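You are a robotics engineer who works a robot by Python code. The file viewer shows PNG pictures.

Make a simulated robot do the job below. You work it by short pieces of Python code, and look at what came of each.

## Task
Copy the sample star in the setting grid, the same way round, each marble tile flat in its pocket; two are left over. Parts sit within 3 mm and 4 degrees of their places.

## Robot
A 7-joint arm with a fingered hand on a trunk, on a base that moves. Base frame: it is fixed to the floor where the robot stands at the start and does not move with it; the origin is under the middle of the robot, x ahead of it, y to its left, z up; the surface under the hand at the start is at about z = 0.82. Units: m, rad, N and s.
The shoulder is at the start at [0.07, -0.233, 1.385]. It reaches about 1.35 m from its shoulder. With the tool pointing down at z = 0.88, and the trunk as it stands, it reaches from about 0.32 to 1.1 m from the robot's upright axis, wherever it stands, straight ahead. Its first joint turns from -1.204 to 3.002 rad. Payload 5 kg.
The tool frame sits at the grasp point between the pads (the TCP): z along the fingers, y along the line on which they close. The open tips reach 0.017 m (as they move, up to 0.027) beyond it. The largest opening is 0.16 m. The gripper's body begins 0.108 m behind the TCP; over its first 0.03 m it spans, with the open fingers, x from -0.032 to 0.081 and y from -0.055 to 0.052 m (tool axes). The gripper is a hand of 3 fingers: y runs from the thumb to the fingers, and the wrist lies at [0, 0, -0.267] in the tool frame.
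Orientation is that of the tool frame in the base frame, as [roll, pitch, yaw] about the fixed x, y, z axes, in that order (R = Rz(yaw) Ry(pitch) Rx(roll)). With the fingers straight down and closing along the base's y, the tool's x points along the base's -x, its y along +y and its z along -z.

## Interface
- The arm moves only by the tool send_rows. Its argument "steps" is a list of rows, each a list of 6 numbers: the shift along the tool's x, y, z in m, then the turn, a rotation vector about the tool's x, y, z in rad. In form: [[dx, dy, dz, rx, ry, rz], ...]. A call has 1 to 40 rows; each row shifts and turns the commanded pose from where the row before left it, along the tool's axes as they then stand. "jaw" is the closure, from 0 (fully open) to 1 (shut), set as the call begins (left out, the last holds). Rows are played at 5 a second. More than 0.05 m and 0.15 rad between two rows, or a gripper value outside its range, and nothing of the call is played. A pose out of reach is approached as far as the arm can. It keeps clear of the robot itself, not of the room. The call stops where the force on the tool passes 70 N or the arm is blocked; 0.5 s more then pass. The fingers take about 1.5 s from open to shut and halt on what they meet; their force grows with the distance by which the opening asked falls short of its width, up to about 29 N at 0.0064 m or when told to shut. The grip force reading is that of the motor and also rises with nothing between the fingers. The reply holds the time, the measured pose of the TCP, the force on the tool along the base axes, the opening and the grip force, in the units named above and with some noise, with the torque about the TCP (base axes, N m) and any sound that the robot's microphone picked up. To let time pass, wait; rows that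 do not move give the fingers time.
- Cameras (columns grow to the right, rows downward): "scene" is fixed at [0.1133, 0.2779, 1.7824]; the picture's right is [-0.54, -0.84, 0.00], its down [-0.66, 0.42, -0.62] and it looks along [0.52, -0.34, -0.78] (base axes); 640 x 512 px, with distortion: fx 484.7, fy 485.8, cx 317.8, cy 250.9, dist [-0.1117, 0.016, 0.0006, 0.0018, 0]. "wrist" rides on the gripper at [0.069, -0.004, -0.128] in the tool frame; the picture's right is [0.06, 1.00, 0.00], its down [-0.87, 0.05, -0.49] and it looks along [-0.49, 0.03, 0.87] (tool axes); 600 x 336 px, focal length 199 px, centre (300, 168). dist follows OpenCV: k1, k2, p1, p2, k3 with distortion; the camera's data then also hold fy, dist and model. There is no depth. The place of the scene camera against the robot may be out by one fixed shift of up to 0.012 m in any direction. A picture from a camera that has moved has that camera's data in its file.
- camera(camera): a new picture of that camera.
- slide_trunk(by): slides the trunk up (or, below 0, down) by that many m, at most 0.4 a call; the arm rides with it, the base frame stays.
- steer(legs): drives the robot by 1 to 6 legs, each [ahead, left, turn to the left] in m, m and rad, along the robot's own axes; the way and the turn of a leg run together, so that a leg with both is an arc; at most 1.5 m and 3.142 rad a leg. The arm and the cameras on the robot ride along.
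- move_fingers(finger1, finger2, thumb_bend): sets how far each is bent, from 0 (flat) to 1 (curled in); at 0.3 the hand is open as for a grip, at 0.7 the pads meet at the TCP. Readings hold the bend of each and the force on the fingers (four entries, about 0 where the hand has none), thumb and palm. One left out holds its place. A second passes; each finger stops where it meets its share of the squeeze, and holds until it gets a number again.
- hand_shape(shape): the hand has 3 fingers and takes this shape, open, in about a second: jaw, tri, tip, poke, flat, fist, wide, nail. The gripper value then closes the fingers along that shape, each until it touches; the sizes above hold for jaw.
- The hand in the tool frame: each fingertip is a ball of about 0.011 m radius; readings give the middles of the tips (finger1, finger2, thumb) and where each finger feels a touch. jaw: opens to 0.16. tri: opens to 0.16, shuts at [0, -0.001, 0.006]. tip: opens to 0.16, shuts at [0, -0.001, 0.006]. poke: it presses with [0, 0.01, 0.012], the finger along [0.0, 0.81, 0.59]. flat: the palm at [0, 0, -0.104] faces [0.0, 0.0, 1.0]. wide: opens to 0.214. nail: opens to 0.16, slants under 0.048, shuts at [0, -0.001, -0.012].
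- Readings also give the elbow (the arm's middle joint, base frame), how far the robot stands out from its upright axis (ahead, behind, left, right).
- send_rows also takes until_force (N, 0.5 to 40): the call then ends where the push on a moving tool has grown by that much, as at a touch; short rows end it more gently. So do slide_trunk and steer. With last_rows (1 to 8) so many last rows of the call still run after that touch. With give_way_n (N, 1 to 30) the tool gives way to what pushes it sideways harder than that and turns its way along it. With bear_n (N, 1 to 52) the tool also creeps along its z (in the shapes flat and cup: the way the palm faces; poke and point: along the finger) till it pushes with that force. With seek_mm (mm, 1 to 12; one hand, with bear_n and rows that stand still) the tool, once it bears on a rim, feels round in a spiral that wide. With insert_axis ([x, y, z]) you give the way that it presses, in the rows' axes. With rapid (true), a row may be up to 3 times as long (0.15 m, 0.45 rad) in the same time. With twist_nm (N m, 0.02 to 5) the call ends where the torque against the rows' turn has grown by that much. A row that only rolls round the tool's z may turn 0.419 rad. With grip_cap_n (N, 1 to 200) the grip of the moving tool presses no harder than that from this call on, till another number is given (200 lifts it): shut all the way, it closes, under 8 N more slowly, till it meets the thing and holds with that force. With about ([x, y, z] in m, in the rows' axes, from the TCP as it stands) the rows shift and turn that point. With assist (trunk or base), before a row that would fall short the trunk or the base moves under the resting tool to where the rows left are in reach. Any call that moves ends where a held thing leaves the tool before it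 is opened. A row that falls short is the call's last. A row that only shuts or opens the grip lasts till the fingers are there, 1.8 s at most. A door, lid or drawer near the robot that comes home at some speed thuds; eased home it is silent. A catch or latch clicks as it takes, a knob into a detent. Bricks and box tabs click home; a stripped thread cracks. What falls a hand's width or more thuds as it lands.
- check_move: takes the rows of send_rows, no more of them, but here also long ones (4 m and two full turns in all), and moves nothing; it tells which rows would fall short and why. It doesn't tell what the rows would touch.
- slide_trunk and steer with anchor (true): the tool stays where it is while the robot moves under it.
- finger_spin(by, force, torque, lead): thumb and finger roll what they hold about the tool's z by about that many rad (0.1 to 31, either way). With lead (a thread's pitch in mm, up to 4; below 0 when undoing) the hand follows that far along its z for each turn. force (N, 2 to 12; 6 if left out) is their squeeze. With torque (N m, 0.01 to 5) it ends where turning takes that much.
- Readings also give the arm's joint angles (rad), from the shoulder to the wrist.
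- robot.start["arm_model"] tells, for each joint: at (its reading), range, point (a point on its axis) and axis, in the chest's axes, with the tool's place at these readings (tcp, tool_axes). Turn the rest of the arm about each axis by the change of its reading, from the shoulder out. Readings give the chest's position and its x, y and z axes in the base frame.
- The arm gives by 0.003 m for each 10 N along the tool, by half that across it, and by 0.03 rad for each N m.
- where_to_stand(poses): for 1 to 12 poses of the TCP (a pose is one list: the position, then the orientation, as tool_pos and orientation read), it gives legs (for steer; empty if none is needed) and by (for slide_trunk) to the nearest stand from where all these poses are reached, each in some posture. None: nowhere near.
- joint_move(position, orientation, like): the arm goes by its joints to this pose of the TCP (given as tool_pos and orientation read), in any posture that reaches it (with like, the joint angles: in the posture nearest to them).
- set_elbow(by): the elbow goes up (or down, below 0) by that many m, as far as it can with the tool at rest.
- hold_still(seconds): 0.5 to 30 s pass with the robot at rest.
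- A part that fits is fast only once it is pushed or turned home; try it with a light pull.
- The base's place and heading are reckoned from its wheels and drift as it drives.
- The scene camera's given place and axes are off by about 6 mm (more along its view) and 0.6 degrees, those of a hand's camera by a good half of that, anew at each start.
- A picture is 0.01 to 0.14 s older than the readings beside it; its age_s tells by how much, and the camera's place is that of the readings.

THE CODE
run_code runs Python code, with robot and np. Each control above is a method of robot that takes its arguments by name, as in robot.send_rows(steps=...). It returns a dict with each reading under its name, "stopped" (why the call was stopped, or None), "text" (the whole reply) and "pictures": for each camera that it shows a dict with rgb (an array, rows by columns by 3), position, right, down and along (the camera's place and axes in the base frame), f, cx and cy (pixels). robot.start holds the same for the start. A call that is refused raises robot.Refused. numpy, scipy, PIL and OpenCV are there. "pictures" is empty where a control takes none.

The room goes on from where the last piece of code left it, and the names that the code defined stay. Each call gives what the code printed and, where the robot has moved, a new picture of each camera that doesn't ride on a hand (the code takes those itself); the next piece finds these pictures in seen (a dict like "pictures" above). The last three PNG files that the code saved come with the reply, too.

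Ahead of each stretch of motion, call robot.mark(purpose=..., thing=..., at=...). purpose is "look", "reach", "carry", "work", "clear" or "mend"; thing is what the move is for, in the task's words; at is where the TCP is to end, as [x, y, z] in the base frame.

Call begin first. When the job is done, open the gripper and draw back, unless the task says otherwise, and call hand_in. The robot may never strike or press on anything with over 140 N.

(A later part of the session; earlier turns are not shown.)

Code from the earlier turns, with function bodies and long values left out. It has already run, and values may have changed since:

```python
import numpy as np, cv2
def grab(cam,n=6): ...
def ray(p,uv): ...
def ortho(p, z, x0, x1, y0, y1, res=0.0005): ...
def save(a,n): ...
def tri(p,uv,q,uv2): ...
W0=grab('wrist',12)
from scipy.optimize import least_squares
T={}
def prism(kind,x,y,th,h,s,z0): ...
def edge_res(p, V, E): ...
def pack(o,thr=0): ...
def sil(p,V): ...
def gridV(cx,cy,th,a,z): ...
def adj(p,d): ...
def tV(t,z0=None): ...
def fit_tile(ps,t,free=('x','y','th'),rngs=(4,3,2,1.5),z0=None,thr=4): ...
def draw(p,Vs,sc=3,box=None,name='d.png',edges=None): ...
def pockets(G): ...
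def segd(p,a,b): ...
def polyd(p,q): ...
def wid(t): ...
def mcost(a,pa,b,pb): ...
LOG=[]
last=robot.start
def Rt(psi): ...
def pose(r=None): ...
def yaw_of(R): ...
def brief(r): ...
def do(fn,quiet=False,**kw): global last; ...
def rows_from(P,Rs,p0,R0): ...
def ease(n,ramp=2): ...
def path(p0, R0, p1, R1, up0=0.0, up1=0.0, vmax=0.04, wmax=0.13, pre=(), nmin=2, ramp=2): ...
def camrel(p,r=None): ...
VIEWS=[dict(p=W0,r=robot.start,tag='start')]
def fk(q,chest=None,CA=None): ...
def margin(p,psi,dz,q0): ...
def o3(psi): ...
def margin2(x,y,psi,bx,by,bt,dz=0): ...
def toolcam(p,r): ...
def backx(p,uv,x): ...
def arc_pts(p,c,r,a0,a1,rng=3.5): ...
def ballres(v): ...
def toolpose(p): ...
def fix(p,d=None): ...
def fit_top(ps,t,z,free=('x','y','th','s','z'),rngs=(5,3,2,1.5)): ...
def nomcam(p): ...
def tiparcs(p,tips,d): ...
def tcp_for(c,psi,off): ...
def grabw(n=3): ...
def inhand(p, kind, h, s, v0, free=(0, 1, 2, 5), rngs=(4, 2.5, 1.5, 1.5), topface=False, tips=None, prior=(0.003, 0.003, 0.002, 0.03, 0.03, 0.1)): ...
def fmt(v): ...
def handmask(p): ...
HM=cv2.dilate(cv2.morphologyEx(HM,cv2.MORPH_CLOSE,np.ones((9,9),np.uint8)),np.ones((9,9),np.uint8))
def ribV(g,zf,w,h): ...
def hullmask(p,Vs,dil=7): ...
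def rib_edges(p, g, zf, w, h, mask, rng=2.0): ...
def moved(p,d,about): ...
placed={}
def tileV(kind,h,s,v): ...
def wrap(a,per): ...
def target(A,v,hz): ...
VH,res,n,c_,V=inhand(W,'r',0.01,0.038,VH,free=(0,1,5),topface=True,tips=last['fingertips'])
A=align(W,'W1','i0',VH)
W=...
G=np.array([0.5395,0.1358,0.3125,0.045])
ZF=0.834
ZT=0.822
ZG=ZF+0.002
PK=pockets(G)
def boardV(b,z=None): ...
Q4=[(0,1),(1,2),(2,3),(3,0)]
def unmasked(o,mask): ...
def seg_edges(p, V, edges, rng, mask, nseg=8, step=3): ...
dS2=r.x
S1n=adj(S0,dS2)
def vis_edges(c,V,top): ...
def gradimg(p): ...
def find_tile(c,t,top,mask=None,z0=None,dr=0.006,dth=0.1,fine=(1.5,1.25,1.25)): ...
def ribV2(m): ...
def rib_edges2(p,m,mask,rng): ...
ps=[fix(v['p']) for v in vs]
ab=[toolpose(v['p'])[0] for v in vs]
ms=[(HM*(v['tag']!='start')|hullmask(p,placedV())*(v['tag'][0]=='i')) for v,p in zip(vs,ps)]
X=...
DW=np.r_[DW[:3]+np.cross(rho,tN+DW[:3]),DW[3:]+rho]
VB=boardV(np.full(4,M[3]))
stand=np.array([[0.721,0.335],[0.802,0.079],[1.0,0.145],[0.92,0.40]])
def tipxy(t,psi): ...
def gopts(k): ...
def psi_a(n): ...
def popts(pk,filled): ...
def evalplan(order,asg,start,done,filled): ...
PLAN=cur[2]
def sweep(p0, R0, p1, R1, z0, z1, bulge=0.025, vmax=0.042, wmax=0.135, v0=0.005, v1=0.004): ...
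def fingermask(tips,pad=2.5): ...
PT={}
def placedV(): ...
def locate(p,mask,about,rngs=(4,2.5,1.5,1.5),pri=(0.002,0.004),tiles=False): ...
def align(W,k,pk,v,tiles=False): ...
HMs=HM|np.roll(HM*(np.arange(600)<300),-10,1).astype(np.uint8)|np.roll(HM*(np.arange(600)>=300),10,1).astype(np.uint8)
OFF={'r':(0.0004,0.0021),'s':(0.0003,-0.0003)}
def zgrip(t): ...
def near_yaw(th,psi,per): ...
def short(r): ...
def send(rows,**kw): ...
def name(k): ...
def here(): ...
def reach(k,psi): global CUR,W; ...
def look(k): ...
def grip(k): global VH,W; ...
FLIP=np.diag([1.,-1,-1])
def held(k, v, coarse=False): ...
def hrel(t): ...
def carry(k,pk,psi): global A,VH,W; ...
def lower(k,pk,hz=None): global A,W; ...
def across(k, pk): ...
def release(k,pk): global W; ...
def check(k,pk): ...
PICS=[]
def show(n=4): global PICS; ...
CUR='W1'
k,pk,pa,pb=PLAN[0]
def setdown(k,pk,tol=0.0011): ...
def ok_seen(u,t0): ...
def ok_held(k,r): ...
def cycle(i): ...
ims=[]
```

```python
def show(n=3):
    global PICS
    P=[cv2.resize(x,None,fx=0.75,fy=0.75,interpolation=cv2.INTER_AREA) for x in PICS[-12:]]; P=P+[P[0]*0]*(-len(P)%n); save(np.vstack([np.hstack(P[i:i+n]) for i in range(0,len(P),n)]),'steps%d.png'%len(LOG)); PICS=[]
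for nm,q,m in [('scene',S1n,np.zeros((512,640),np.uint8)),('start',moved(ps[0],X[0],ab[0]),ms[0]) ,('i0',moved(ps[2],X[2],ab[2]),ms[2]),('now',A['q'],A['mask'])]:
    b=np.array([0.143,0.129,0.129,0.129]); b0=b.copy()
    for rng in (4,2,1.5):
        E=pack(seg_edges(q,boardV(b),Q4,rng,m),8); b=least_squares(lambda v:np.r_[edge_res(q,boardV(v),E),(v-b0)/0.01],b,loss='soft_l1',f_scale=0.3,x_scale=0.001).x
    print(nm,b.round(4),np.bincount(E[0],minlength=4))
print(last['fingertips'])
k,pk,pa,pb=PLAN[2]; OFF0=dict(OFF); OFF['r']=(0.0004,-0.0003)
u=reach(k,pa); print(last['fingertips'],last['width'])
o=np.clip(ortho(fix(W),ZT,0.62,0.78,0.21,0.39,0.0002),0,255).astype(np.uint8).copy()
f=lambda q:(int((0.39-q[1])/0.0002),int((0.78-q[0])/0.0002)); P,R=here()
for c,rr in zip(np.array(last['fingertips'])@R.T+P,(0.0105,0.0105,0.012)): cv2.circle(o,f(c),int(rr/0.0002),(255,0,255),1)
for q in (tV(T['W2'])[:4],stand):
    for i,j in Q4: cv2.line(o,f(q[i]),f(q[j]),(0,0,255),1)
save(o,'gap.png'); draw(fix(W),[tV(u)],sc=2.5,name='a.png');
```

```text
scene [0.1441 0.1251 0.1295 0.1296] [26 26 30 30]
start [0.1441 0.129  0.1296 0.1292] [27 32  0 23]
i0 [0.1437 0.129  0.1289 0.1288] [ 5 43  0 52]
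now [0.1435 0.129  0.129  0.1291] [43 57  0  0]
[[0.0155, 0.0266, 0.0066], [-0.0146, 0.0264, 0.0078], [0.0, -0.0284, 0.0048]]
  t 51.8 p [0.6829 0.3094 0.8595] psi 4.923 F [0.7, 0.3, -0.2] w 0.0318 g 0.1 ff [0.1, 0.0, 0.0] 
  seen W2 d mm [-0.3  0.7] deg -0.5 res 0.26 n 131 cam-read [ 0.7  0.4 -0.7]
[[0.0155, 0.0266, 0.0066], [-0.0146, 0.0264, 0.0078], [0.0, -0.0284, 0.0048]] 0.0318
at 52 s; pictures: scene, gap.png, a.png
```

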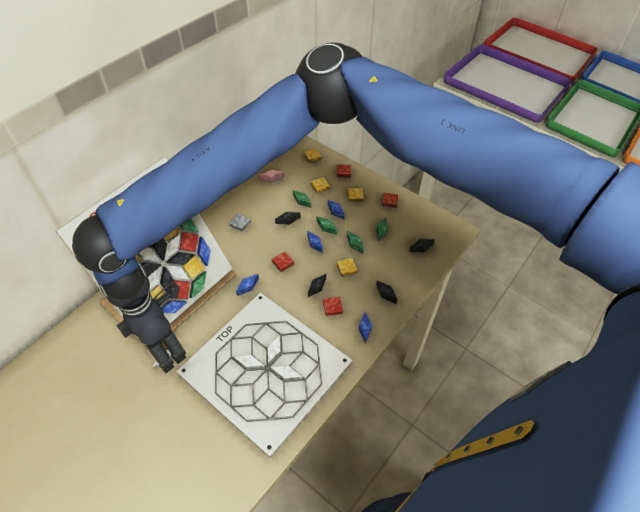

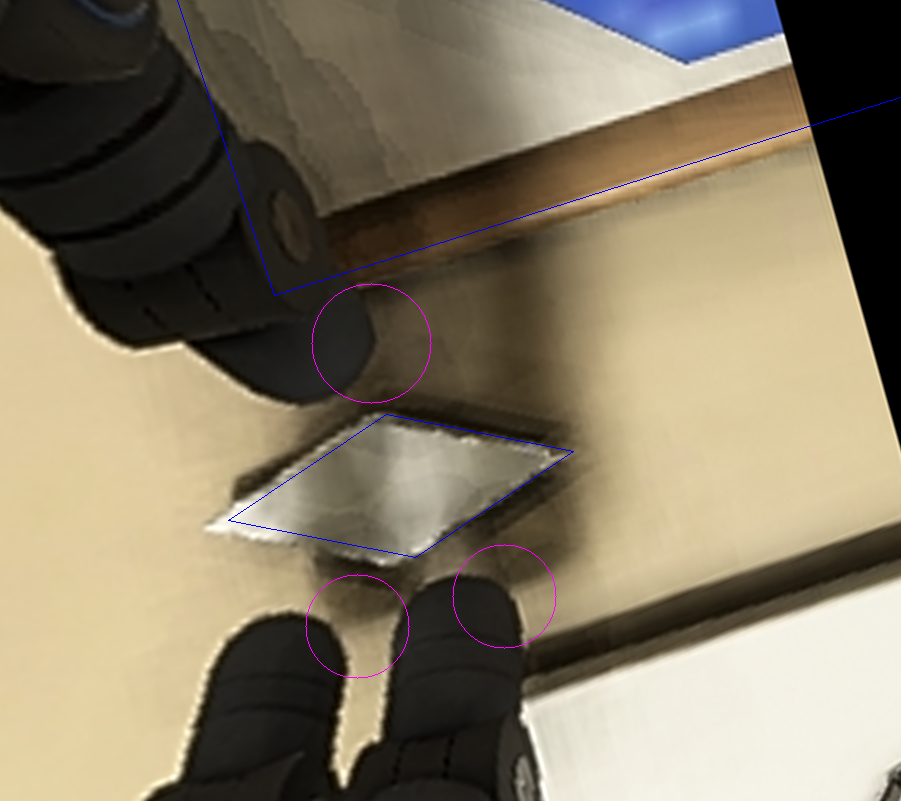

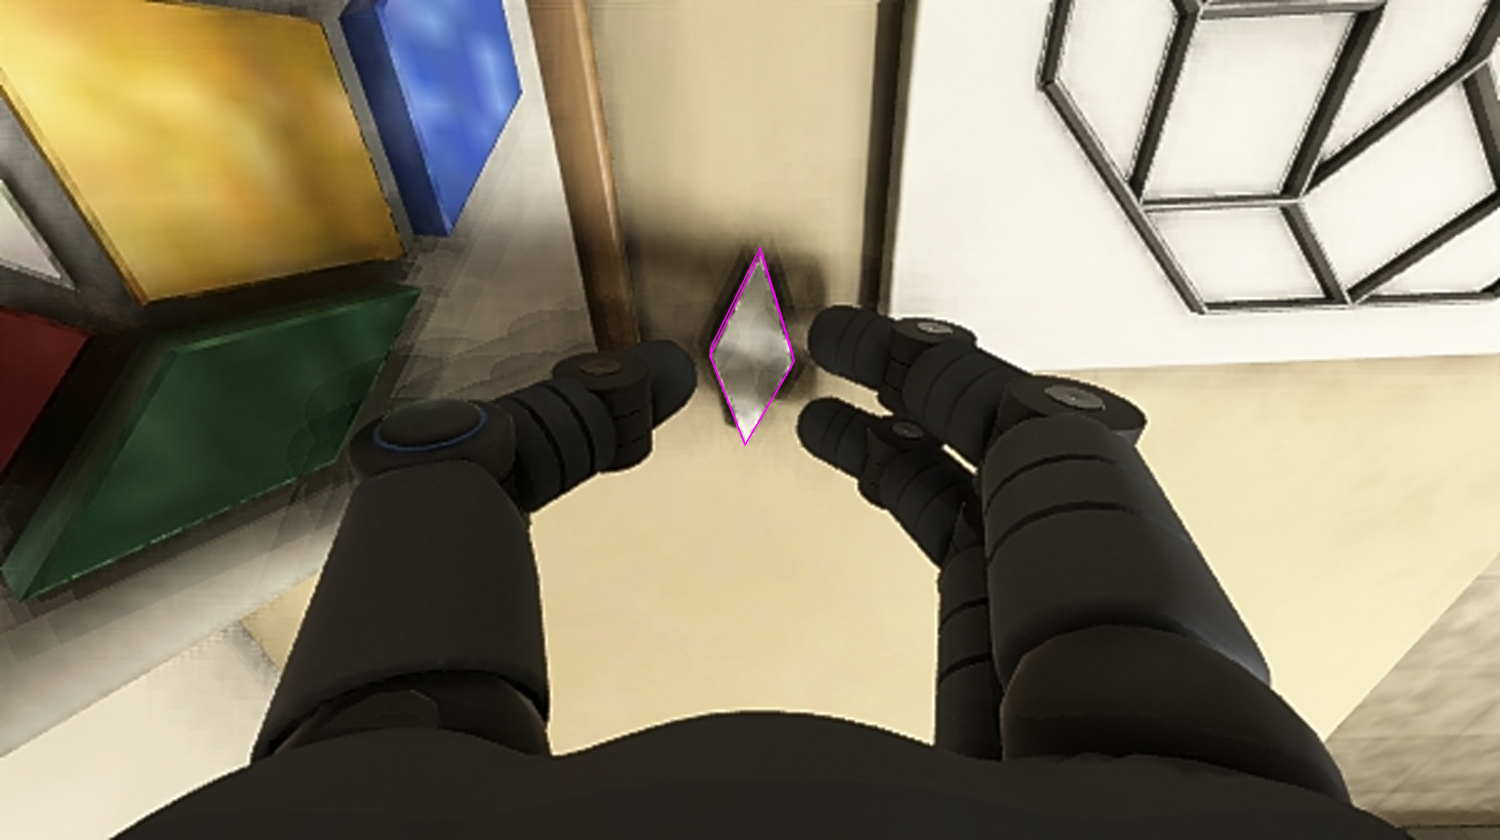

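```python
VB=boardV([0.1437,0.129,0.129,0.129]); board=VB[:,:2]
Wn=fix(W); P,R=here(); Pd=np.r_[P[:2],0.8385]
pts=[]
for a,b in [((418,289),(915,478)),((175,349),(962,512)),((340,455),(935,487))]:
    pass
save(cv2.resize(W0['rgb'][140:230,270:350],None,fx=10,fy=10,interpolation=cv2.INTER_CUBIC),'a.png')
Wv=fix(VIEWS[4]['p']); print(VIEWS[4]['tag'])
save(cv2.resize(Wv['rgb'][190:336,0:140],None,fx=6,fy=6,interpolation=cv2.INTER_CUBIC),'b.png')
ct=adj(nomcam(W),DW)
def backx2(uv,x):
    r=ray(ct,np.array(uv)/2.5-0.3); return ct['position']+r*(x-ct['position'][0])/r[0]
for x in (0.012,0.015,0.018): print(x,backx2((430,427),x).round(4),backx2((350,455),x).round(4),backx2((600,368),x-0.003).round(4))
for a,b in [((418,289),(915,478)),((175,349),(962,512)),((418,289),(918,481))]:
    X_,e=tri(Wn,np.array(a)/2.5-.3,fix(W0),np.array(b)/3-.33); print(X_.round(4),round(e,4),'tool frame when down',(R.T@(X_-Pd)).round(4))
```

```text
W1 hover3
0.012 [ 0.012  -0.0639 -0.0484] [ 0.012  -0.072  -0.0591] [ 0.009  -0.0412 -0.0091]
0.015 [ 0.015  -0.0605 -0.0532] [ 0.015  -0.0681 -0.0633] [ 0.012  -0.0392 -0.0157]
0.018 [ 0.018  -0.0571 -0.058 ] [ 0.018  -0.0643 -0.0675] [ 0.015  -0.0372 -0.0223]
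[0.7583 0.2903 0.8919] 0.0 tool frame when down [ 0.035  -0.069  -0.0533]
[0.7895 0.3179 0.8989] 0.0231 tool frame when down [ 0.0146 -0.1052 -0.0604]
[0.7629 0.2931 0.8854] 0.0015 tool frame when down [ 0.0332 -0.074  -0.0468]
at 52 s; pictures: a.png, b.png
```

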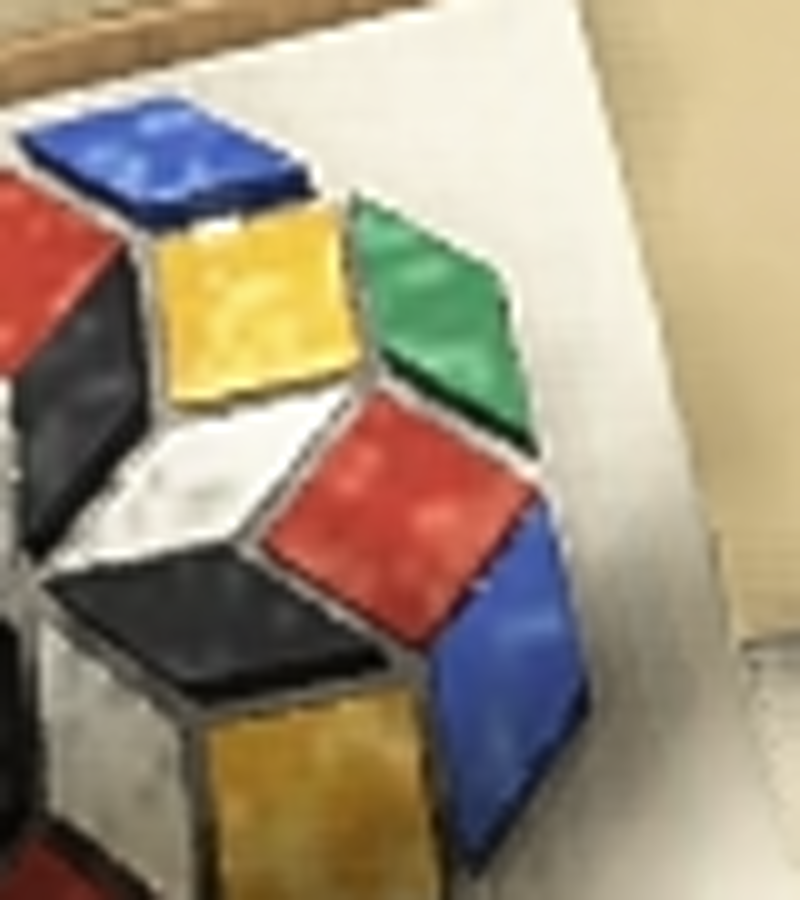

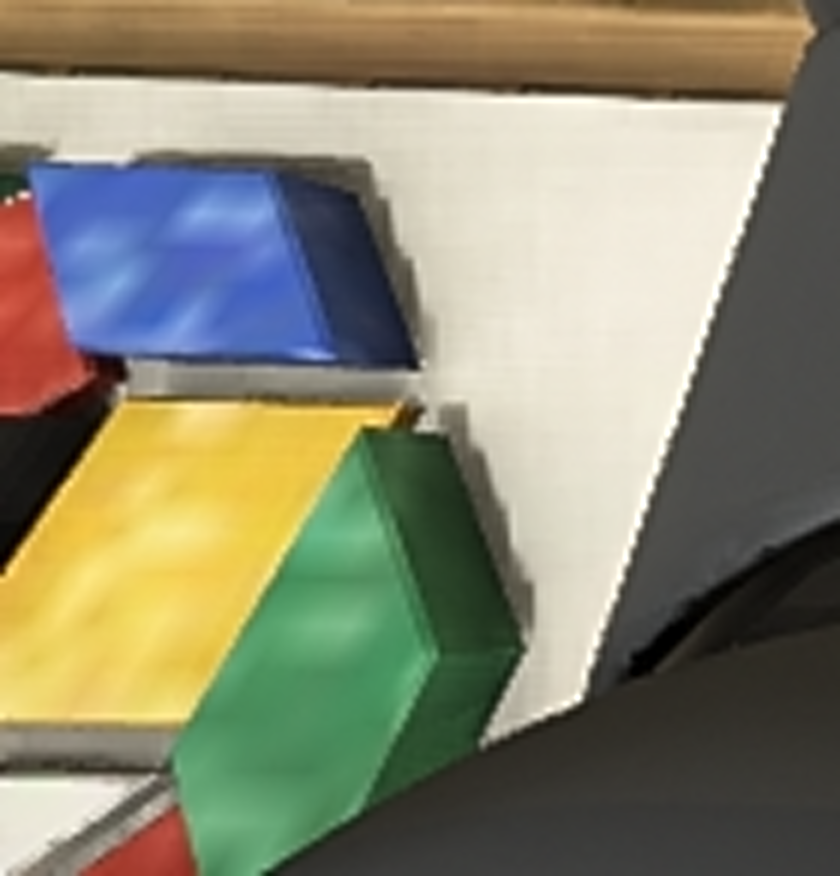

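```python
Q=[]
for a,b in [((418,289),(362,428)),((340,455),(437,655))]:
    X_,e=tri(Wn,np.array(a)/2.5-.3,Wv,np.array(b)/6+[0,190]-.42); Q.append(R.T@(X_-Pd)); print(X_.round(4),round(e,4),'tool frame when down',Q[-1].round(4))
seg=np.linspace(Q[0],Q[1],30)
cl=min(np.hypot(max(0,abs(p[0])-0.018),max(0,np.hypot(p[1]+0.061,min(0,p[2]+0.053)*0+ (p[2]+0.053)*(p[2]>-0.053))-0.016)) for p in seg); print('clearance',cl)
if cl>0.004:
    OFF['r']=(0.0004,-0.0012)
    r=grip(k); OFF['r']=(0.0004,0.0023); VH=held(k,np.r_[OFF['r'],VH[2:]],coarse=True); print(r['fingertips'],r.get('touch'))
    show(3)
```

```text
[0.7586 0.2905 0.8905] 0.0011 tool frame when down [ 0.0349 -0.0693 -0.0519]
[0.7626 0.319  0.9127] 0.0009 tool frame when down [ 0.0079 -0.0791 -0.0743]
clearance 0.0
at 52 s; pictures: none, as the robot has not moved
```

```python
t=T[k]; p0,R0=here(); psi=near_yaw(t['th'],yaw_of(R0),np.pi); xy=tcp_for([t['x'],t['y']],psi,(0.0012,-0.0014))
P_=[np.r_[xy,z] for z in (0.8565,0.8525,0.8485,0.845,0.8425)]
r=send(rows_from(P_,[Rt(psi)]*5,p0,R0)+[[0,0,0.0012,0,0,0]]*5,until_force=2.0); print(r.get('touch'))
OFF['r']=(0.0004,0.0023)
if pose()[0][2]<0.8403:
    r=send([[0]*6],jaw=1.0,grip_cap_n=8); W=grabw(); zb=(here()[0][2]+pose()[0][2])/2-ZT
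    VH=held(k,np.r_[OFF['r'],zb-t['h'],0,0,0],coarse=True); print(r['fingertips'],r.get('touch'))
show(2)
```

```text
t 54.3 p [0.6801 0.3101 0.8378] psi 4.907 F [1.7, 0.4, 0.3] w 0.0318 g 0.0 ff [0.9, 0.0, 0.1] stopped in row 10: the force on the tool changed by as much 
[[0.0158, 0.0408, 0.0044], None, None]
  t 55.5 p [0.6802 0.3099 0.8374] psi 4.907 F [0.17, 0.12, 0.65] w 0.0207 g 8.1 ff [3.3, 3.7, 7.1] 
  held xyz [2.55 1.38 6.09] rot [0.   0.   0.06] res 0.26 n 83
[[0.0146, 0.0185, 0.0066], [-0.0145, 0.0193, 0.0056], [0.0, -0.0212, 0.0038]] [[0.0121, 0.0113, 0.0055], [-0.0119, 0.011, 0.0065], [0.0016, -0.013, 0.0057]]
at 56 s; pictures: scene, steps28.png
```

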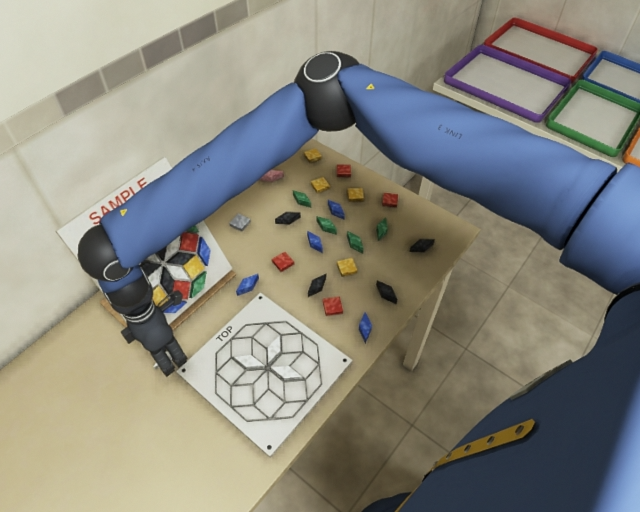

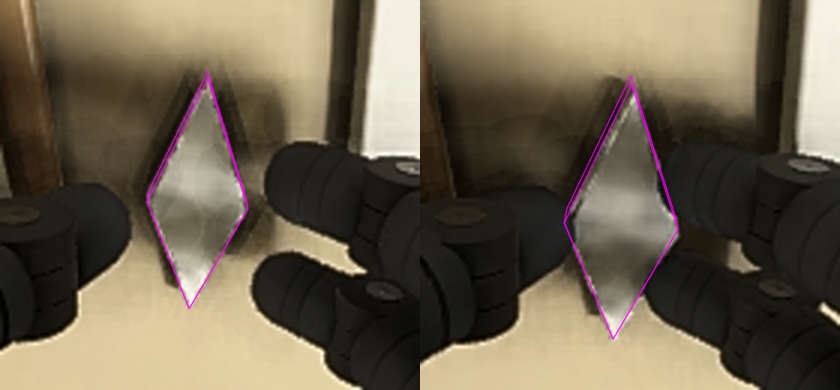

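```python
v=VH.copy(); carry(k,pk,pb)
if abs(VH-v)[:2].max()<0.0012 and np.linalg.norm(A['x'][:3])<0.004: print(setdown(k,pk))
show(2)
```

```text
t 58.1 p [0.5113 0.1709 0.8652] psi 5.421 F [0.1, 0.1, 0.0] w 0.0207 g 7.6 ff [3.6, 3.8, 7.0] 
  held xyz [3.05 1.71 6.09] rot [ 0.    0.   -0.07] res 0.27 n 82
  tile-pocket mm [-1.75  0.33 14.76] deg 0.32 | vis-cam [-0.9  1.4 -0. ] vis-read [-1.2  0.2 -0.3] [-0.0039 -0.0026  0.0009] res 0.18 [220, 50, 0]
  t 58.9 p [0.5135 0.1715 0.8568] psi 5.409 F [0.7, -0.1, 0.7] w 0.0207 g 7.4 ff [3.6, 3.7, 8.6] 
  tile-pocket mm [0.39 0.09 7.39] deg -0.26 | vis-cam [-0.  -1.  -0.2] vis-read [-1.3 -0.5  0.7] [-0.0024 -0.0009  0.0004] res 0.18 [215, 51, 0]
  t 60.1 p [0.5135 0.1712 0.8565] psi 5.409 F [-0.63, -0.29, 2.32] w 0.0313 g 0.1 ff [0.1, 0.1, 2.6] 
  SET W2 i2 off (tool x,y) mm [-1.91  0.02] deg 1.12 res 0.26
True
at 60 s; pictures: scene, steps31.png
```

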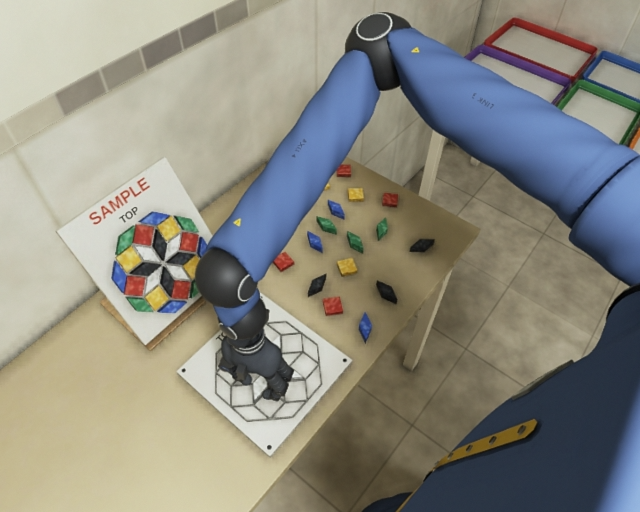

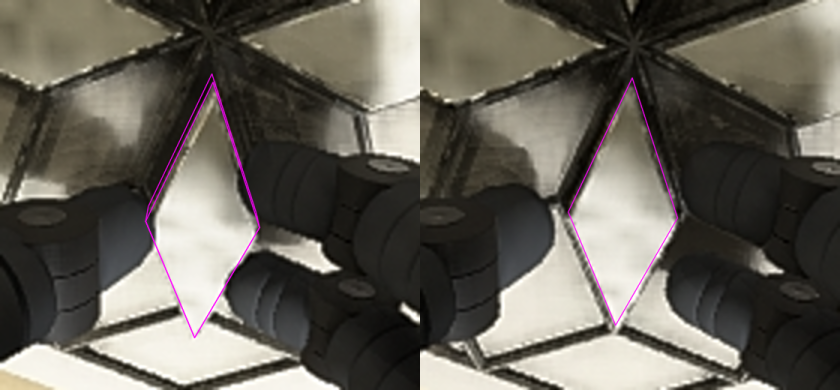

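```python
def hrel(t): return 0.0070 if t['h']<0.015 else (0.001 if CUR[0]=='B' else 0.0022)
def carry(k,pk,psi):
    global W,VH,A
    t=T[k]; psi=near_yaw(PK[pk]['th']+VH[5],psi,np.pi); zb=VH[2]+t['h']; xy=tcp_for(PK[pk]['c'],psi,VH[:2])
    robot.mark(purpose='carry',thing=name(k),at=[float(xy[0]),float(xy[1]),float(ZF+zb+hrel(t))])
    p0,R0=here()
    rows=sweep(p0,R0,np.r_[xy,ZF+zb+(0.0145 if k[0]=='B' else 0.023)],Rt(psi),ZT+zb+0.024,ZF+zb+0.028,v0=0.004)
    c=robot.check_move(steps=rows+[[0,0,0.02,0,0,0]])['text']
    assert c.startswith('every row'),c
    r=send(rows); assert not r['stopped'] and r['grasp_force']>4
    W=grabw(); VH=held(k,VH); A=align(W,k,pk,VH,tiles=len(placed)>11); GV.append((A['q'],A['mask'],list(placed),pk))
GV=[]
def scene_check(keys=None,sc=7):
    S=adj(grab('scene',5),dS2); out={}
    for pk in (keys or placed):
        t=T[placed[pk]]; u=find_tile(S,dict(t,x=PK[pk]['c'][0],y=PK[pk]['c'][1],th=PK[pk]['th']),True,z0=ZF,dr=0.0024,dth=0.05,fine=(1.25,1.0)); out[pk]=u
        print(pk,placed[pk],((np.array([u['x'],u['y']])-PK[pk]['c'])*1000).round(1),'deg %.1f res %.2f'%(np.degrees(u['th']-PK[pk]['th']),u['res']))
    a=draw(S,[V[:4] for V in placedV()],sc=sc,box=(205,310,335,430),name=None); b=draw(S,[],sc=sc,box=(205,310,335,430),name=None)
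    save(np.hstack([a,b]),'scene%d.png'%len(LOG)); return out
k,pk,pa,pb=PLAN[3]; t0=dict(T[k]); u=reach(k,pa)
scene_check()
if ok_seen(u,t0):
    r=grip(k); print(r['fingertips'],r.get('touch'))
show(2)
```

```text
t 62.8 p [ 0.5126 -0.096   0.8652] psi 5.687 F [0.1, 0.4, -0.5] w 0.0319 g 0.1 ff [0.0, 0.0, 0.0] 
  seen B2 d mm [1.7 0.6] deg 0.1 res 0.12 n 110 cam-read [-1.7  1.   0.4]
i0 W1 [0.8 0.2] deg 1.1 res 0.10
i4 W3 [ 0.8 -0.3] deg -0.8 res 0.13
i6 W4 [ 1.8 -0.9] deg -0.9 res 0.08
i2 W2 [ 0.1 -0.1] deg 0.6 res 0.18
  t 64.0 p [ 0.5155 -0.0937  0.8464] psi 5.689 F [-1.3, -0.1, 0.1] w 0.0319 g 0.1 ff [0.0, 0.0, 0.0] 
  t 65.1 p [ 0.5156 -0.0937  0.8463] psi 5.689 F [-0.36, -0.11, 0.25] w 0.0206 g 9.8 ff [1.6, 3.6, 5.2] 
  held xyz [-0.36  2.72  4.58] rot [0.   0.   0.55] res 0.14 n 93
[[0.0147, 0.0203, 0.0055], [-0.0146, 0.0211, 0.0056], [0.0008, -0.0205, 0.0051]] [[0.0111, 0.0123, 0.0062], [-0.0124, 0.0126, 0.006], [-0.0008, -0.0121, 0.006]]
at 65 s; pictures: scene, scene32.png, steps34.png
```

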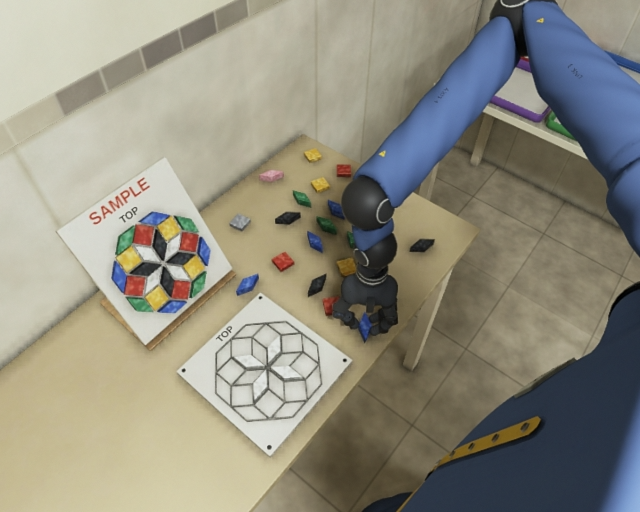

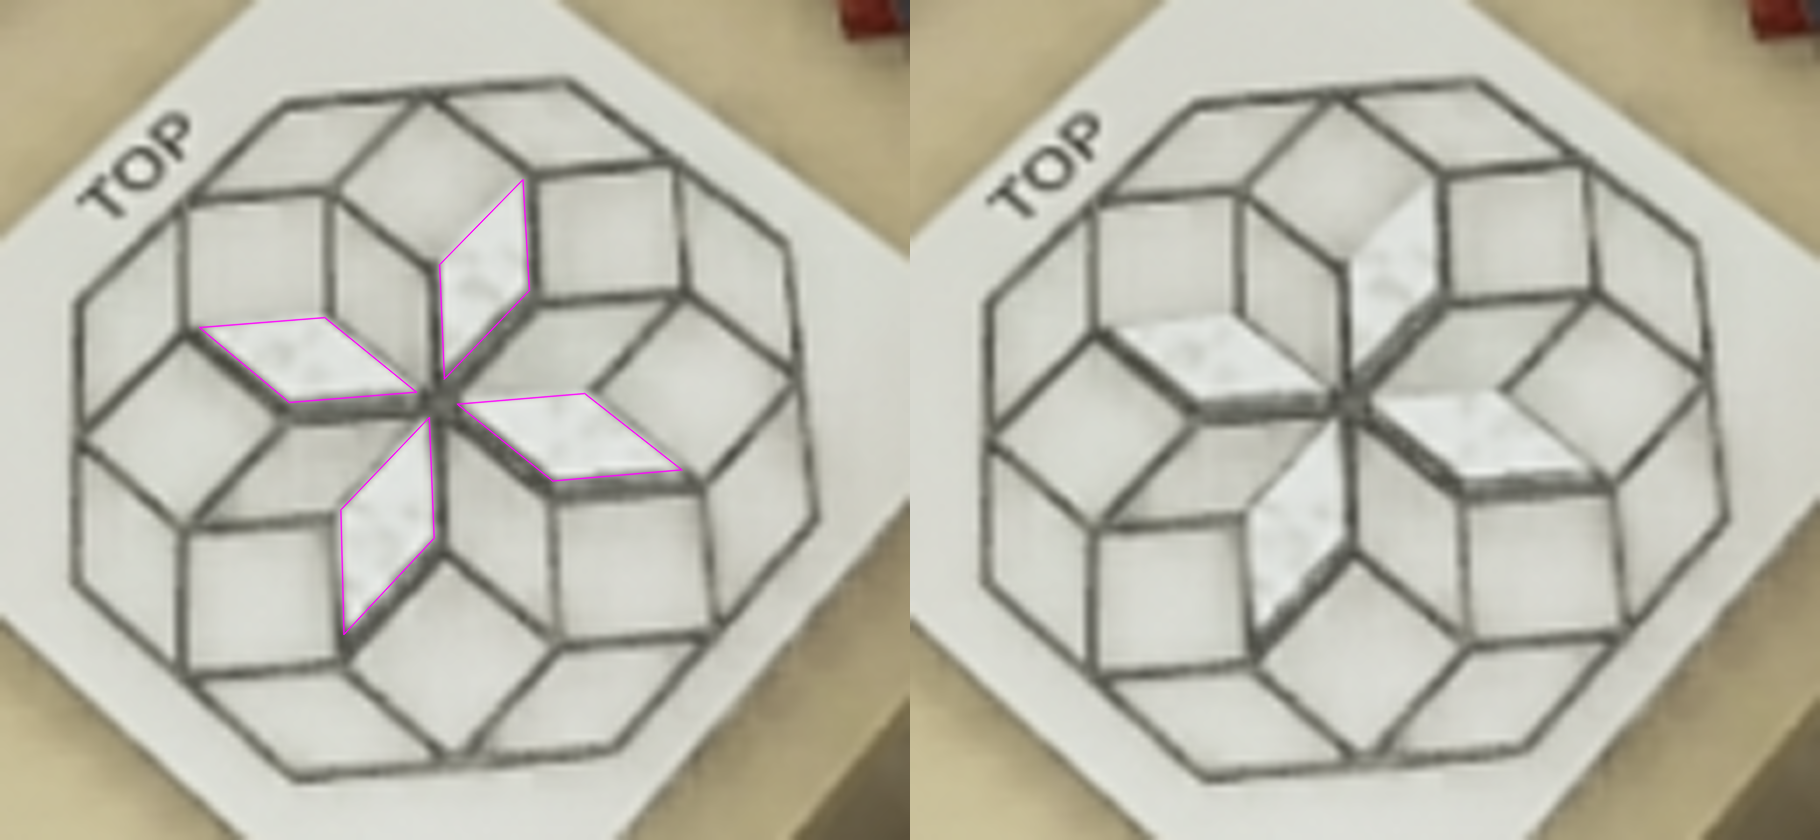

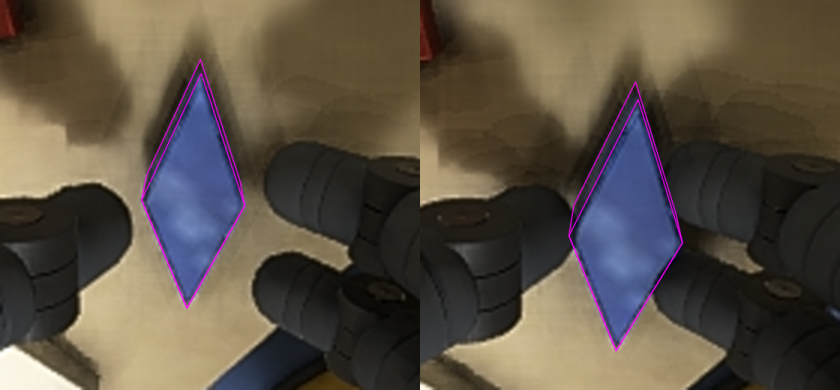

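```python
v=VH.copy(); carry(k,pk,pb)
draw(A['q'],[A['Vw'],gridV(*G,ZG),VB],sc=2.5,name='a.png')
if abs(VH-v)[:2].max()<0.0012 and np.linalg.norm(A['x'][:3])<0.004: print(setdown(k,pk))
show(2)
```

```text
t 68.3 p [0.4415 0.1423 0.8725] psi 4.649 F [0.3, 0.1, -0.5] w 0.0192 g 9.9 ff [3.6, 5.4, 9.0] 
  held xyz [0.47 3.6  4.58] rot [0.   0.   1.11] res 0.10 n 93
  tile-pocket mm [-0.5  -1.41 14.71] deg -0.19 | vis-cam [ 0.2 -0.2 -0. ] vis-read [1.  0.4 0.8] [-0.0024  0.0013  0.001 ] res 0.14 [345, 68, 0]
  t 69.3 p [0.4438 0.1437 0.8601] psi 4.649 F [-0.2, -0.6, 3.9] w 0.0191 g 10.0 ff [4.2, 6.1, 9.5] 
  tile-pocket mm [ 0.41 -0.31  2.23] deg -0.13 | vis-cam [ 0.5 -0.4 -1.1] vis-read [-0.4  0.1  0.7] [-0.0011  0.0013 -0.    ] res 0.12 [317, 59, 0]
  t 70.5 p [0.4437 0.1433 0.8603] psi 4.649 F [-0.38, -0.15, 1.35] w 0.0303 g 0.1 ff [0.0, 0.0, 0.0] 
  SET B2 o3 off (tool x,y) mm [-1.34 -0.34] deg 0.45 res 0.18
True
at 71 s; pictures: scene, a.png, steps37.png
```

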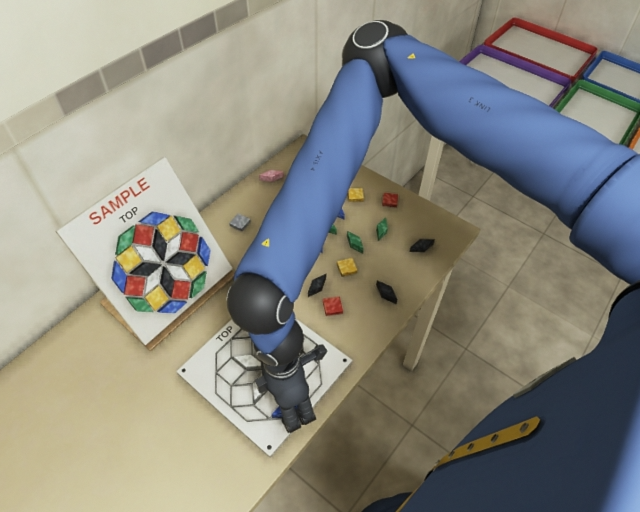

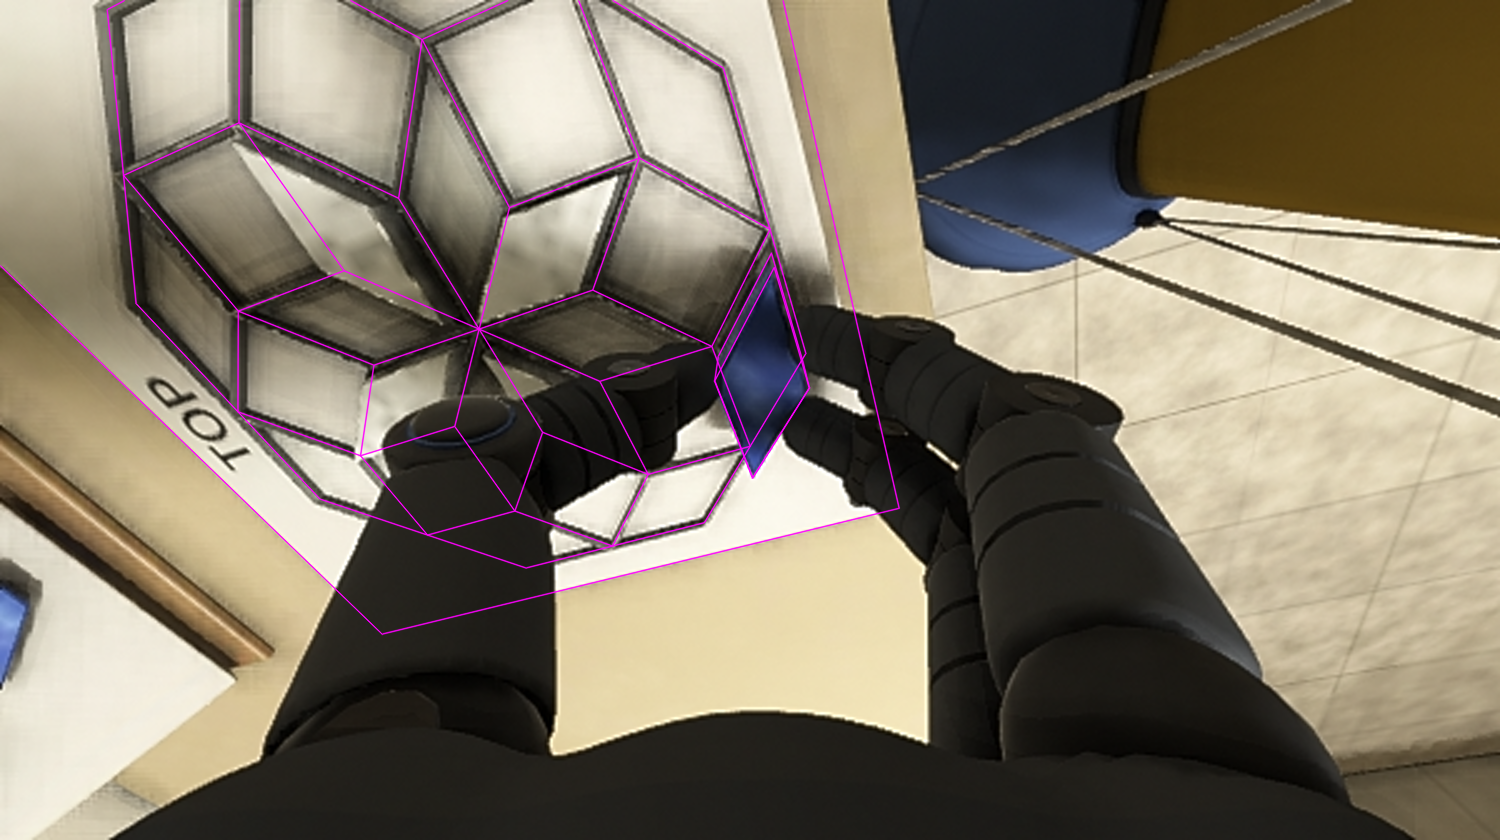

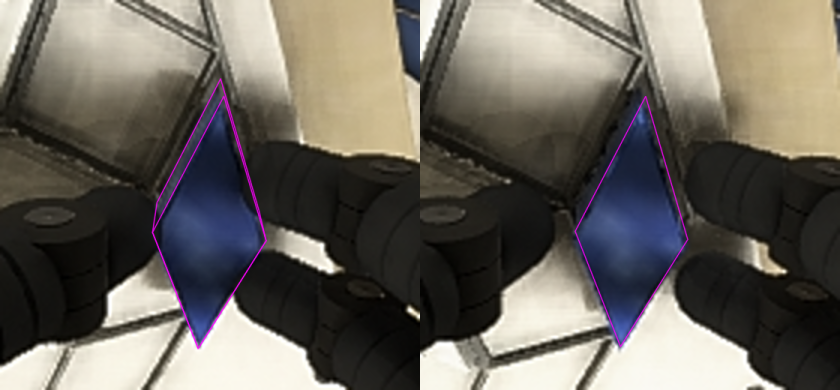

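```python
VB=boardV([0.1437,0.125,0.129,0.129]); board=VB[:,:2]
def big(p,box=(250,70,370,210),sc=6,g=0.6): 
    x0,y0,x1,y1=box; return 255*(np.clip(cv2.resize(p['rgb'][y0:y1,x0:x1],None,fx=sc,fy=sc,interpolation=cv2.INTER_CUBIC),0,255)/255)**g
W=grab('wrist',8)
save(np.hstack([big(GV[-1][0],sc=5),big(A['q'],sc=5),big(W,sc=5)]),'a.png')
for l in LOG[-4:]: print(l[2]['fingertips'],l[2].get('touch'),l[2]['finger forces'],l[2]['wrist_torque'])
```

```text
[[0.0147, 0.0203, 0.0055], [-0.0146, 0.0211, 0.0056], [0.0008, -0.0205, 0.0051]] [[0.0111, 0.0123, 0.0062], [-0.0124, 0.0126, 0.006], [-0.0008, -0.0121, 0.006]] [1.6, 3.6, 0.1, 0.0, 5.2, 0.1] [-0.02, 0.01, 0.01]
[[0.0147, 0.0203, 0.0055], [-0.0146, 0.0211, 0.0056], [0.0008, -0.0205, 0.0051]] [[0.0122, 0.0113, 0.0062], [-0.0123, 0.0126, 0.0062], [-0.0009, -0.0109, 0.0063]] [3.6, 5.4, 0.0, 0.0, 9.0, 0.0] [-0.01, 0.0, -0.01]
[[0.0147, 0.0203, 0.0055], [-0.0146, 0.0211, 0.0056], [-0.0002, -0.0205, 0.0047]] [[0.012, 0.0124, 0.0063], [-0.012, 0.0134, 0.006], [-0.0014, -0.0112, 0.0051]] [4.2, 6.1, 0.1, 0.0, 9.5, 0.1] [-0.04, 0.02, 0.04]
[[0.0157, 0.0262, 0.0054], [-0.0148, 0.0272, 0.0065], [0.0, -0.0269, 0.0055]] None [0.0, 0.0, 0.0, 0.0, 0.0, 0.1] [0.02, 0.0, -0.01]
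at 71 s; pictures: a.png
```

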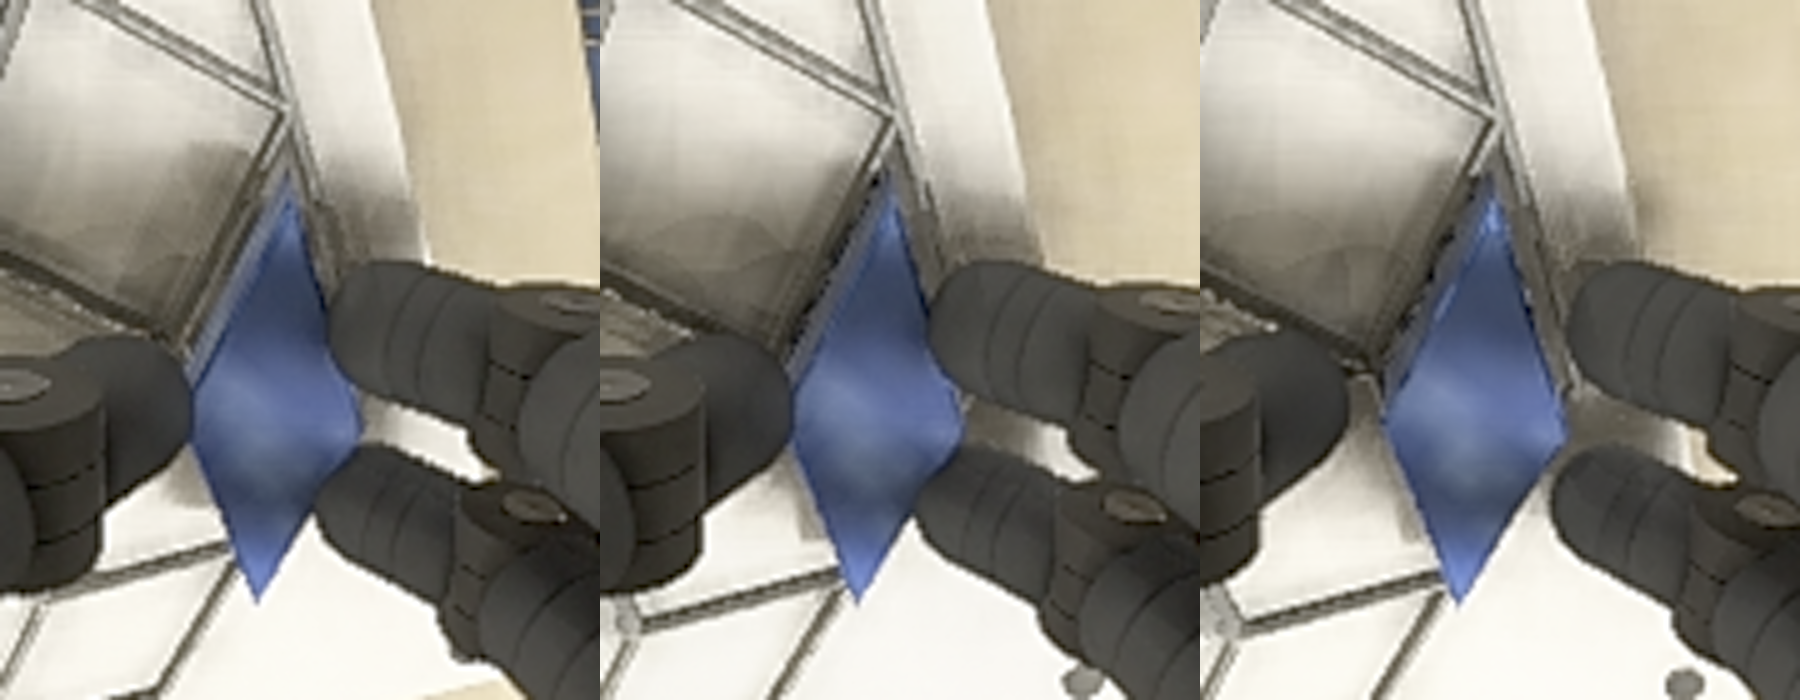

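```python
FZ=0.0018
def placedV(): return [prism(PK[k]['kind'],*PK[k]['c'],PK[k]['th'],T[t]['h'],T[t]['s'],ZF+FZ) for k,t in placed.items()]
def hrel(t): return 0.0070 if t['h']<0.015 else (0.0027 if CUR[0]=='B' else max(0.003,0.8652-ZF-VH[2]-t['h']))
def zgrip(t): return 0.8388 if t['h']<0.015 else (0.848 if CUR[0]=='B' else 0.8492)
def held(k,v,coarse=False):
    t=T[k]; c=adj(nomcam(W),DW)
    for a in('position','right','down','along'): c[a]=FLIP@c[a]
    u=find_tile(c,dict(t,x=v[0],y=-v[1],th=-v[5]),k[0] in 'WY' or not coarse,mask=fingermask(last['fingertips']),z0=-v[2]-t['h'],dr=0.003 if coarse else 0.0012,dth=0.075 if coarse else 0.025)
    o=np.array([u['x'],-u['y'],v[2],0,0,-u['th']]); print('  held',fmt(o),'res %.2f n %d'%(u['res'],u['n']))
    PICS.append(draw(gam(c),[tV(u,-v[2]-t['h'])],sc=4,box=(235,75,375,205),name=None)); return o
def gam(p): return dict(p,rgb=255*(np.clip(p['rgb'],0,255)/255)**0.65)
def check(k,pk):
    t=T[k]; m=HMs if t['kind']=='s' else HM; q,x,res,n=locate(fix(W),m,np.r_[PK[pk]['c'],ZF],tiles=len(placed)>11)
    u=find_tile(q,dict(t,x=PK[pk]['c'][0],y=PK[pk]['c'][1],th=PK[pk]['th']),True,mask=fingermask(last['fingertips']),z0=ZF+FZ,dr=0.0024,dth=0.05); PT[pk]=u
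    e=Rt(yaw_of(here()[1]))[:2,:2].T@(np.array([u['x'],u['y']])-PK[pk]['c']); GV.append((q,fingermask(last['fingertips'])|(m*(np.arange(336)>200)[:,None]).astype(np.uint8)|(m*(abs(np.arange(600)-300)>45)).astype(np.uint8),list(placed),pk))
    print('  SET',k,pk,'off (tool x,y) mm',(e*1000).round(2),'deg %.2f res %.2f'%(np.degrees(u['th']-PK[pk]['th']),u['res']))
    PICS.append(draw(gam(q),[placedV()[list(placed).index(pk)][:4]],sc=4,box=(235,75,375,205),name=None)); return e,u
def scene_check(keys=None,sc=7):
    S=adj(grab('scene',5),dS2); out={}
    for pk in (keys or placed):
        t=T[placed[pk]]; u=find_tile(S,dict(t,x=PK[pk]['c'][0],y=PK[pk]['c'][1],th=PK[pk]['th']),True,z0=ZF+FZ,dr=0.0024,dth=0.05,fine=(1.25,1.0)); out[pk]=u
        print(pk,placed[pk],((np.array([u['x'],u['y']])-PK[pk]['c'])*1000).round(1),'deg %.1f res %.2f'%(np.degrees(u['th']-PK[pk]['th']),u['res']))
    a=draw(S,[V[:4] for V in placedV()],sc=sc,box=(205,310,335,430),name=None); b=draw(S,[],sc=sc,box=(205,310,335,430),name=None)
    save(np.hstack([a,b]),'scene%d.png'%len(LOG)); return out
check('B2','o3'); PICS=[]
ok=cycle(4); print(ok)
if ok: print(cycle(5))
show(4)
```

```text
SET B2 o3 off (tool x,y) mm [-0.48 -0.38] deg 0.35 res 0.19
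B1 o7
  t 73.6 p [0.7545 0.0723 0.8633] psi 4.954 F [0.5, 0.5, -0.4] w 0.0305 g 0.1 ff [0.0, 0.0, 0.0] 
  seen B1 d mm [0.9 1.7] deg -0.2 res 0.18 n 140 cam-read [0.3 0.6 1. ]
  t 74.8 p [0.757  0.0726 0.846 ] psi 4.953 F [-0.1, 1.0, -0.5] w 0.0305 g 0.1 ff [0.0, 0.0, 0.1] 
  t 75.8 p [0.7558 0.0724 0.846 ] psi 4.953 F [0.02, -0.04, 0.1] w 0.0191 g 9.9 ff [3.5, 4.0, 7.9] 
  held xyz [0.82 3.28 4.03] rot [0.   0.   0.24] res 0.12 n 103
  t 78.1 p [0.6431 0.129  0.8724] psi 4.640 F [-0.2, 0.5, 0.0] w 0.0188 g 10.7 ff [4.2, 5.0, 9.3] 
  held xyz [0.99 3.56 4.03] rot [0.   0.   0.61] res 0.22 n 136
  tile-pocket mm [-0.16  0.26 14.39] deg -0.02 | vis-cam [ 0.2  0.  -0.5] vis-read [-0.1 -0.4  0. ] [-0.0083  0.0082  0.0018] res 0.21 [307, 86, 0]
  t 79.4 p [0.644  0.1288 0.8613] psi 4.642 F [-0.8, -0.3, -0.5] w 0.0188 g 10.2 ff [4.4, 5.3, 9.2] 
  tile-pocket mm [ 0.56 -0.8   3.11] deg -0.04 | vis-cam [ 0.7 -1.3 -0.6] vis-read [-0.3 -0.9 -0.2] [-0.0009  0.0049  0.0007] res 0.21 [286, 58, 0]
  t 80.5 p [0.6438 0.1289 0.8608] psi 4.642 F [-0.02, 0.29, -0.24] w 0.0320 g 0.1 ff [0.0, 0.0, 0.0] 
  SET B1 o7 off (tool x,y) mm [ 0.86 -0.21] deg -0.17 res 0.19
True
B4 o5
  t 84.3 p [ 0.8419 -0.2436  0.8647] psi 3.233 F [-1.0, -0.1, 0.7] w 0.0321 g 0.1 ff [0.0, 0.1, 0.1] 
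  seen B4 d mm [1.4 1.5] deg 0.5 res 0.34 n 139 cam-read [ 1.  -0.3 -1.4]
  t 85.6 p [ 0.843  -0.2401  0.8477] psi 3.244 F [0.7, -0.1, 0.9] w 0.0321 g 0.0 ff [0.0, 0.1, 0.1] 
  t 86.7 p [ 0.8431 -0.2403  0.848 ] psi 3.244 F [0.06, -0.04, 0.39] w 0.0171 g 6.8 ff [1.5, 3.7, 5.6] 
  held xyz [0.1  2.88 5.59] rot [ 0.    0.   -0.62] res 0.36 n 102
  t 90.4 p [0.5305 0.0336 0.8744] psi 3.059 F [-0.2, 1.4, -0.8] w 0.0174 g 9.9 ff [3.8, 6.5, 9.7] 
  held xyz [1.54 2.02 5.59] rot [ 0.    0.   -0.92] res 0.23 n 88
  tile-pocket mm [-3.29 -0.13 15.89] deg 0.75 | vis-cam [-0.1 -0.6 -0.3] vis-read [-0.9 -0.1  1.1] [ 0.001   0.002  -0.0009] res 0.14 [305, 83, 0]
CHECK carry
False
at 90 s; pictures: scene, steps47.png
```

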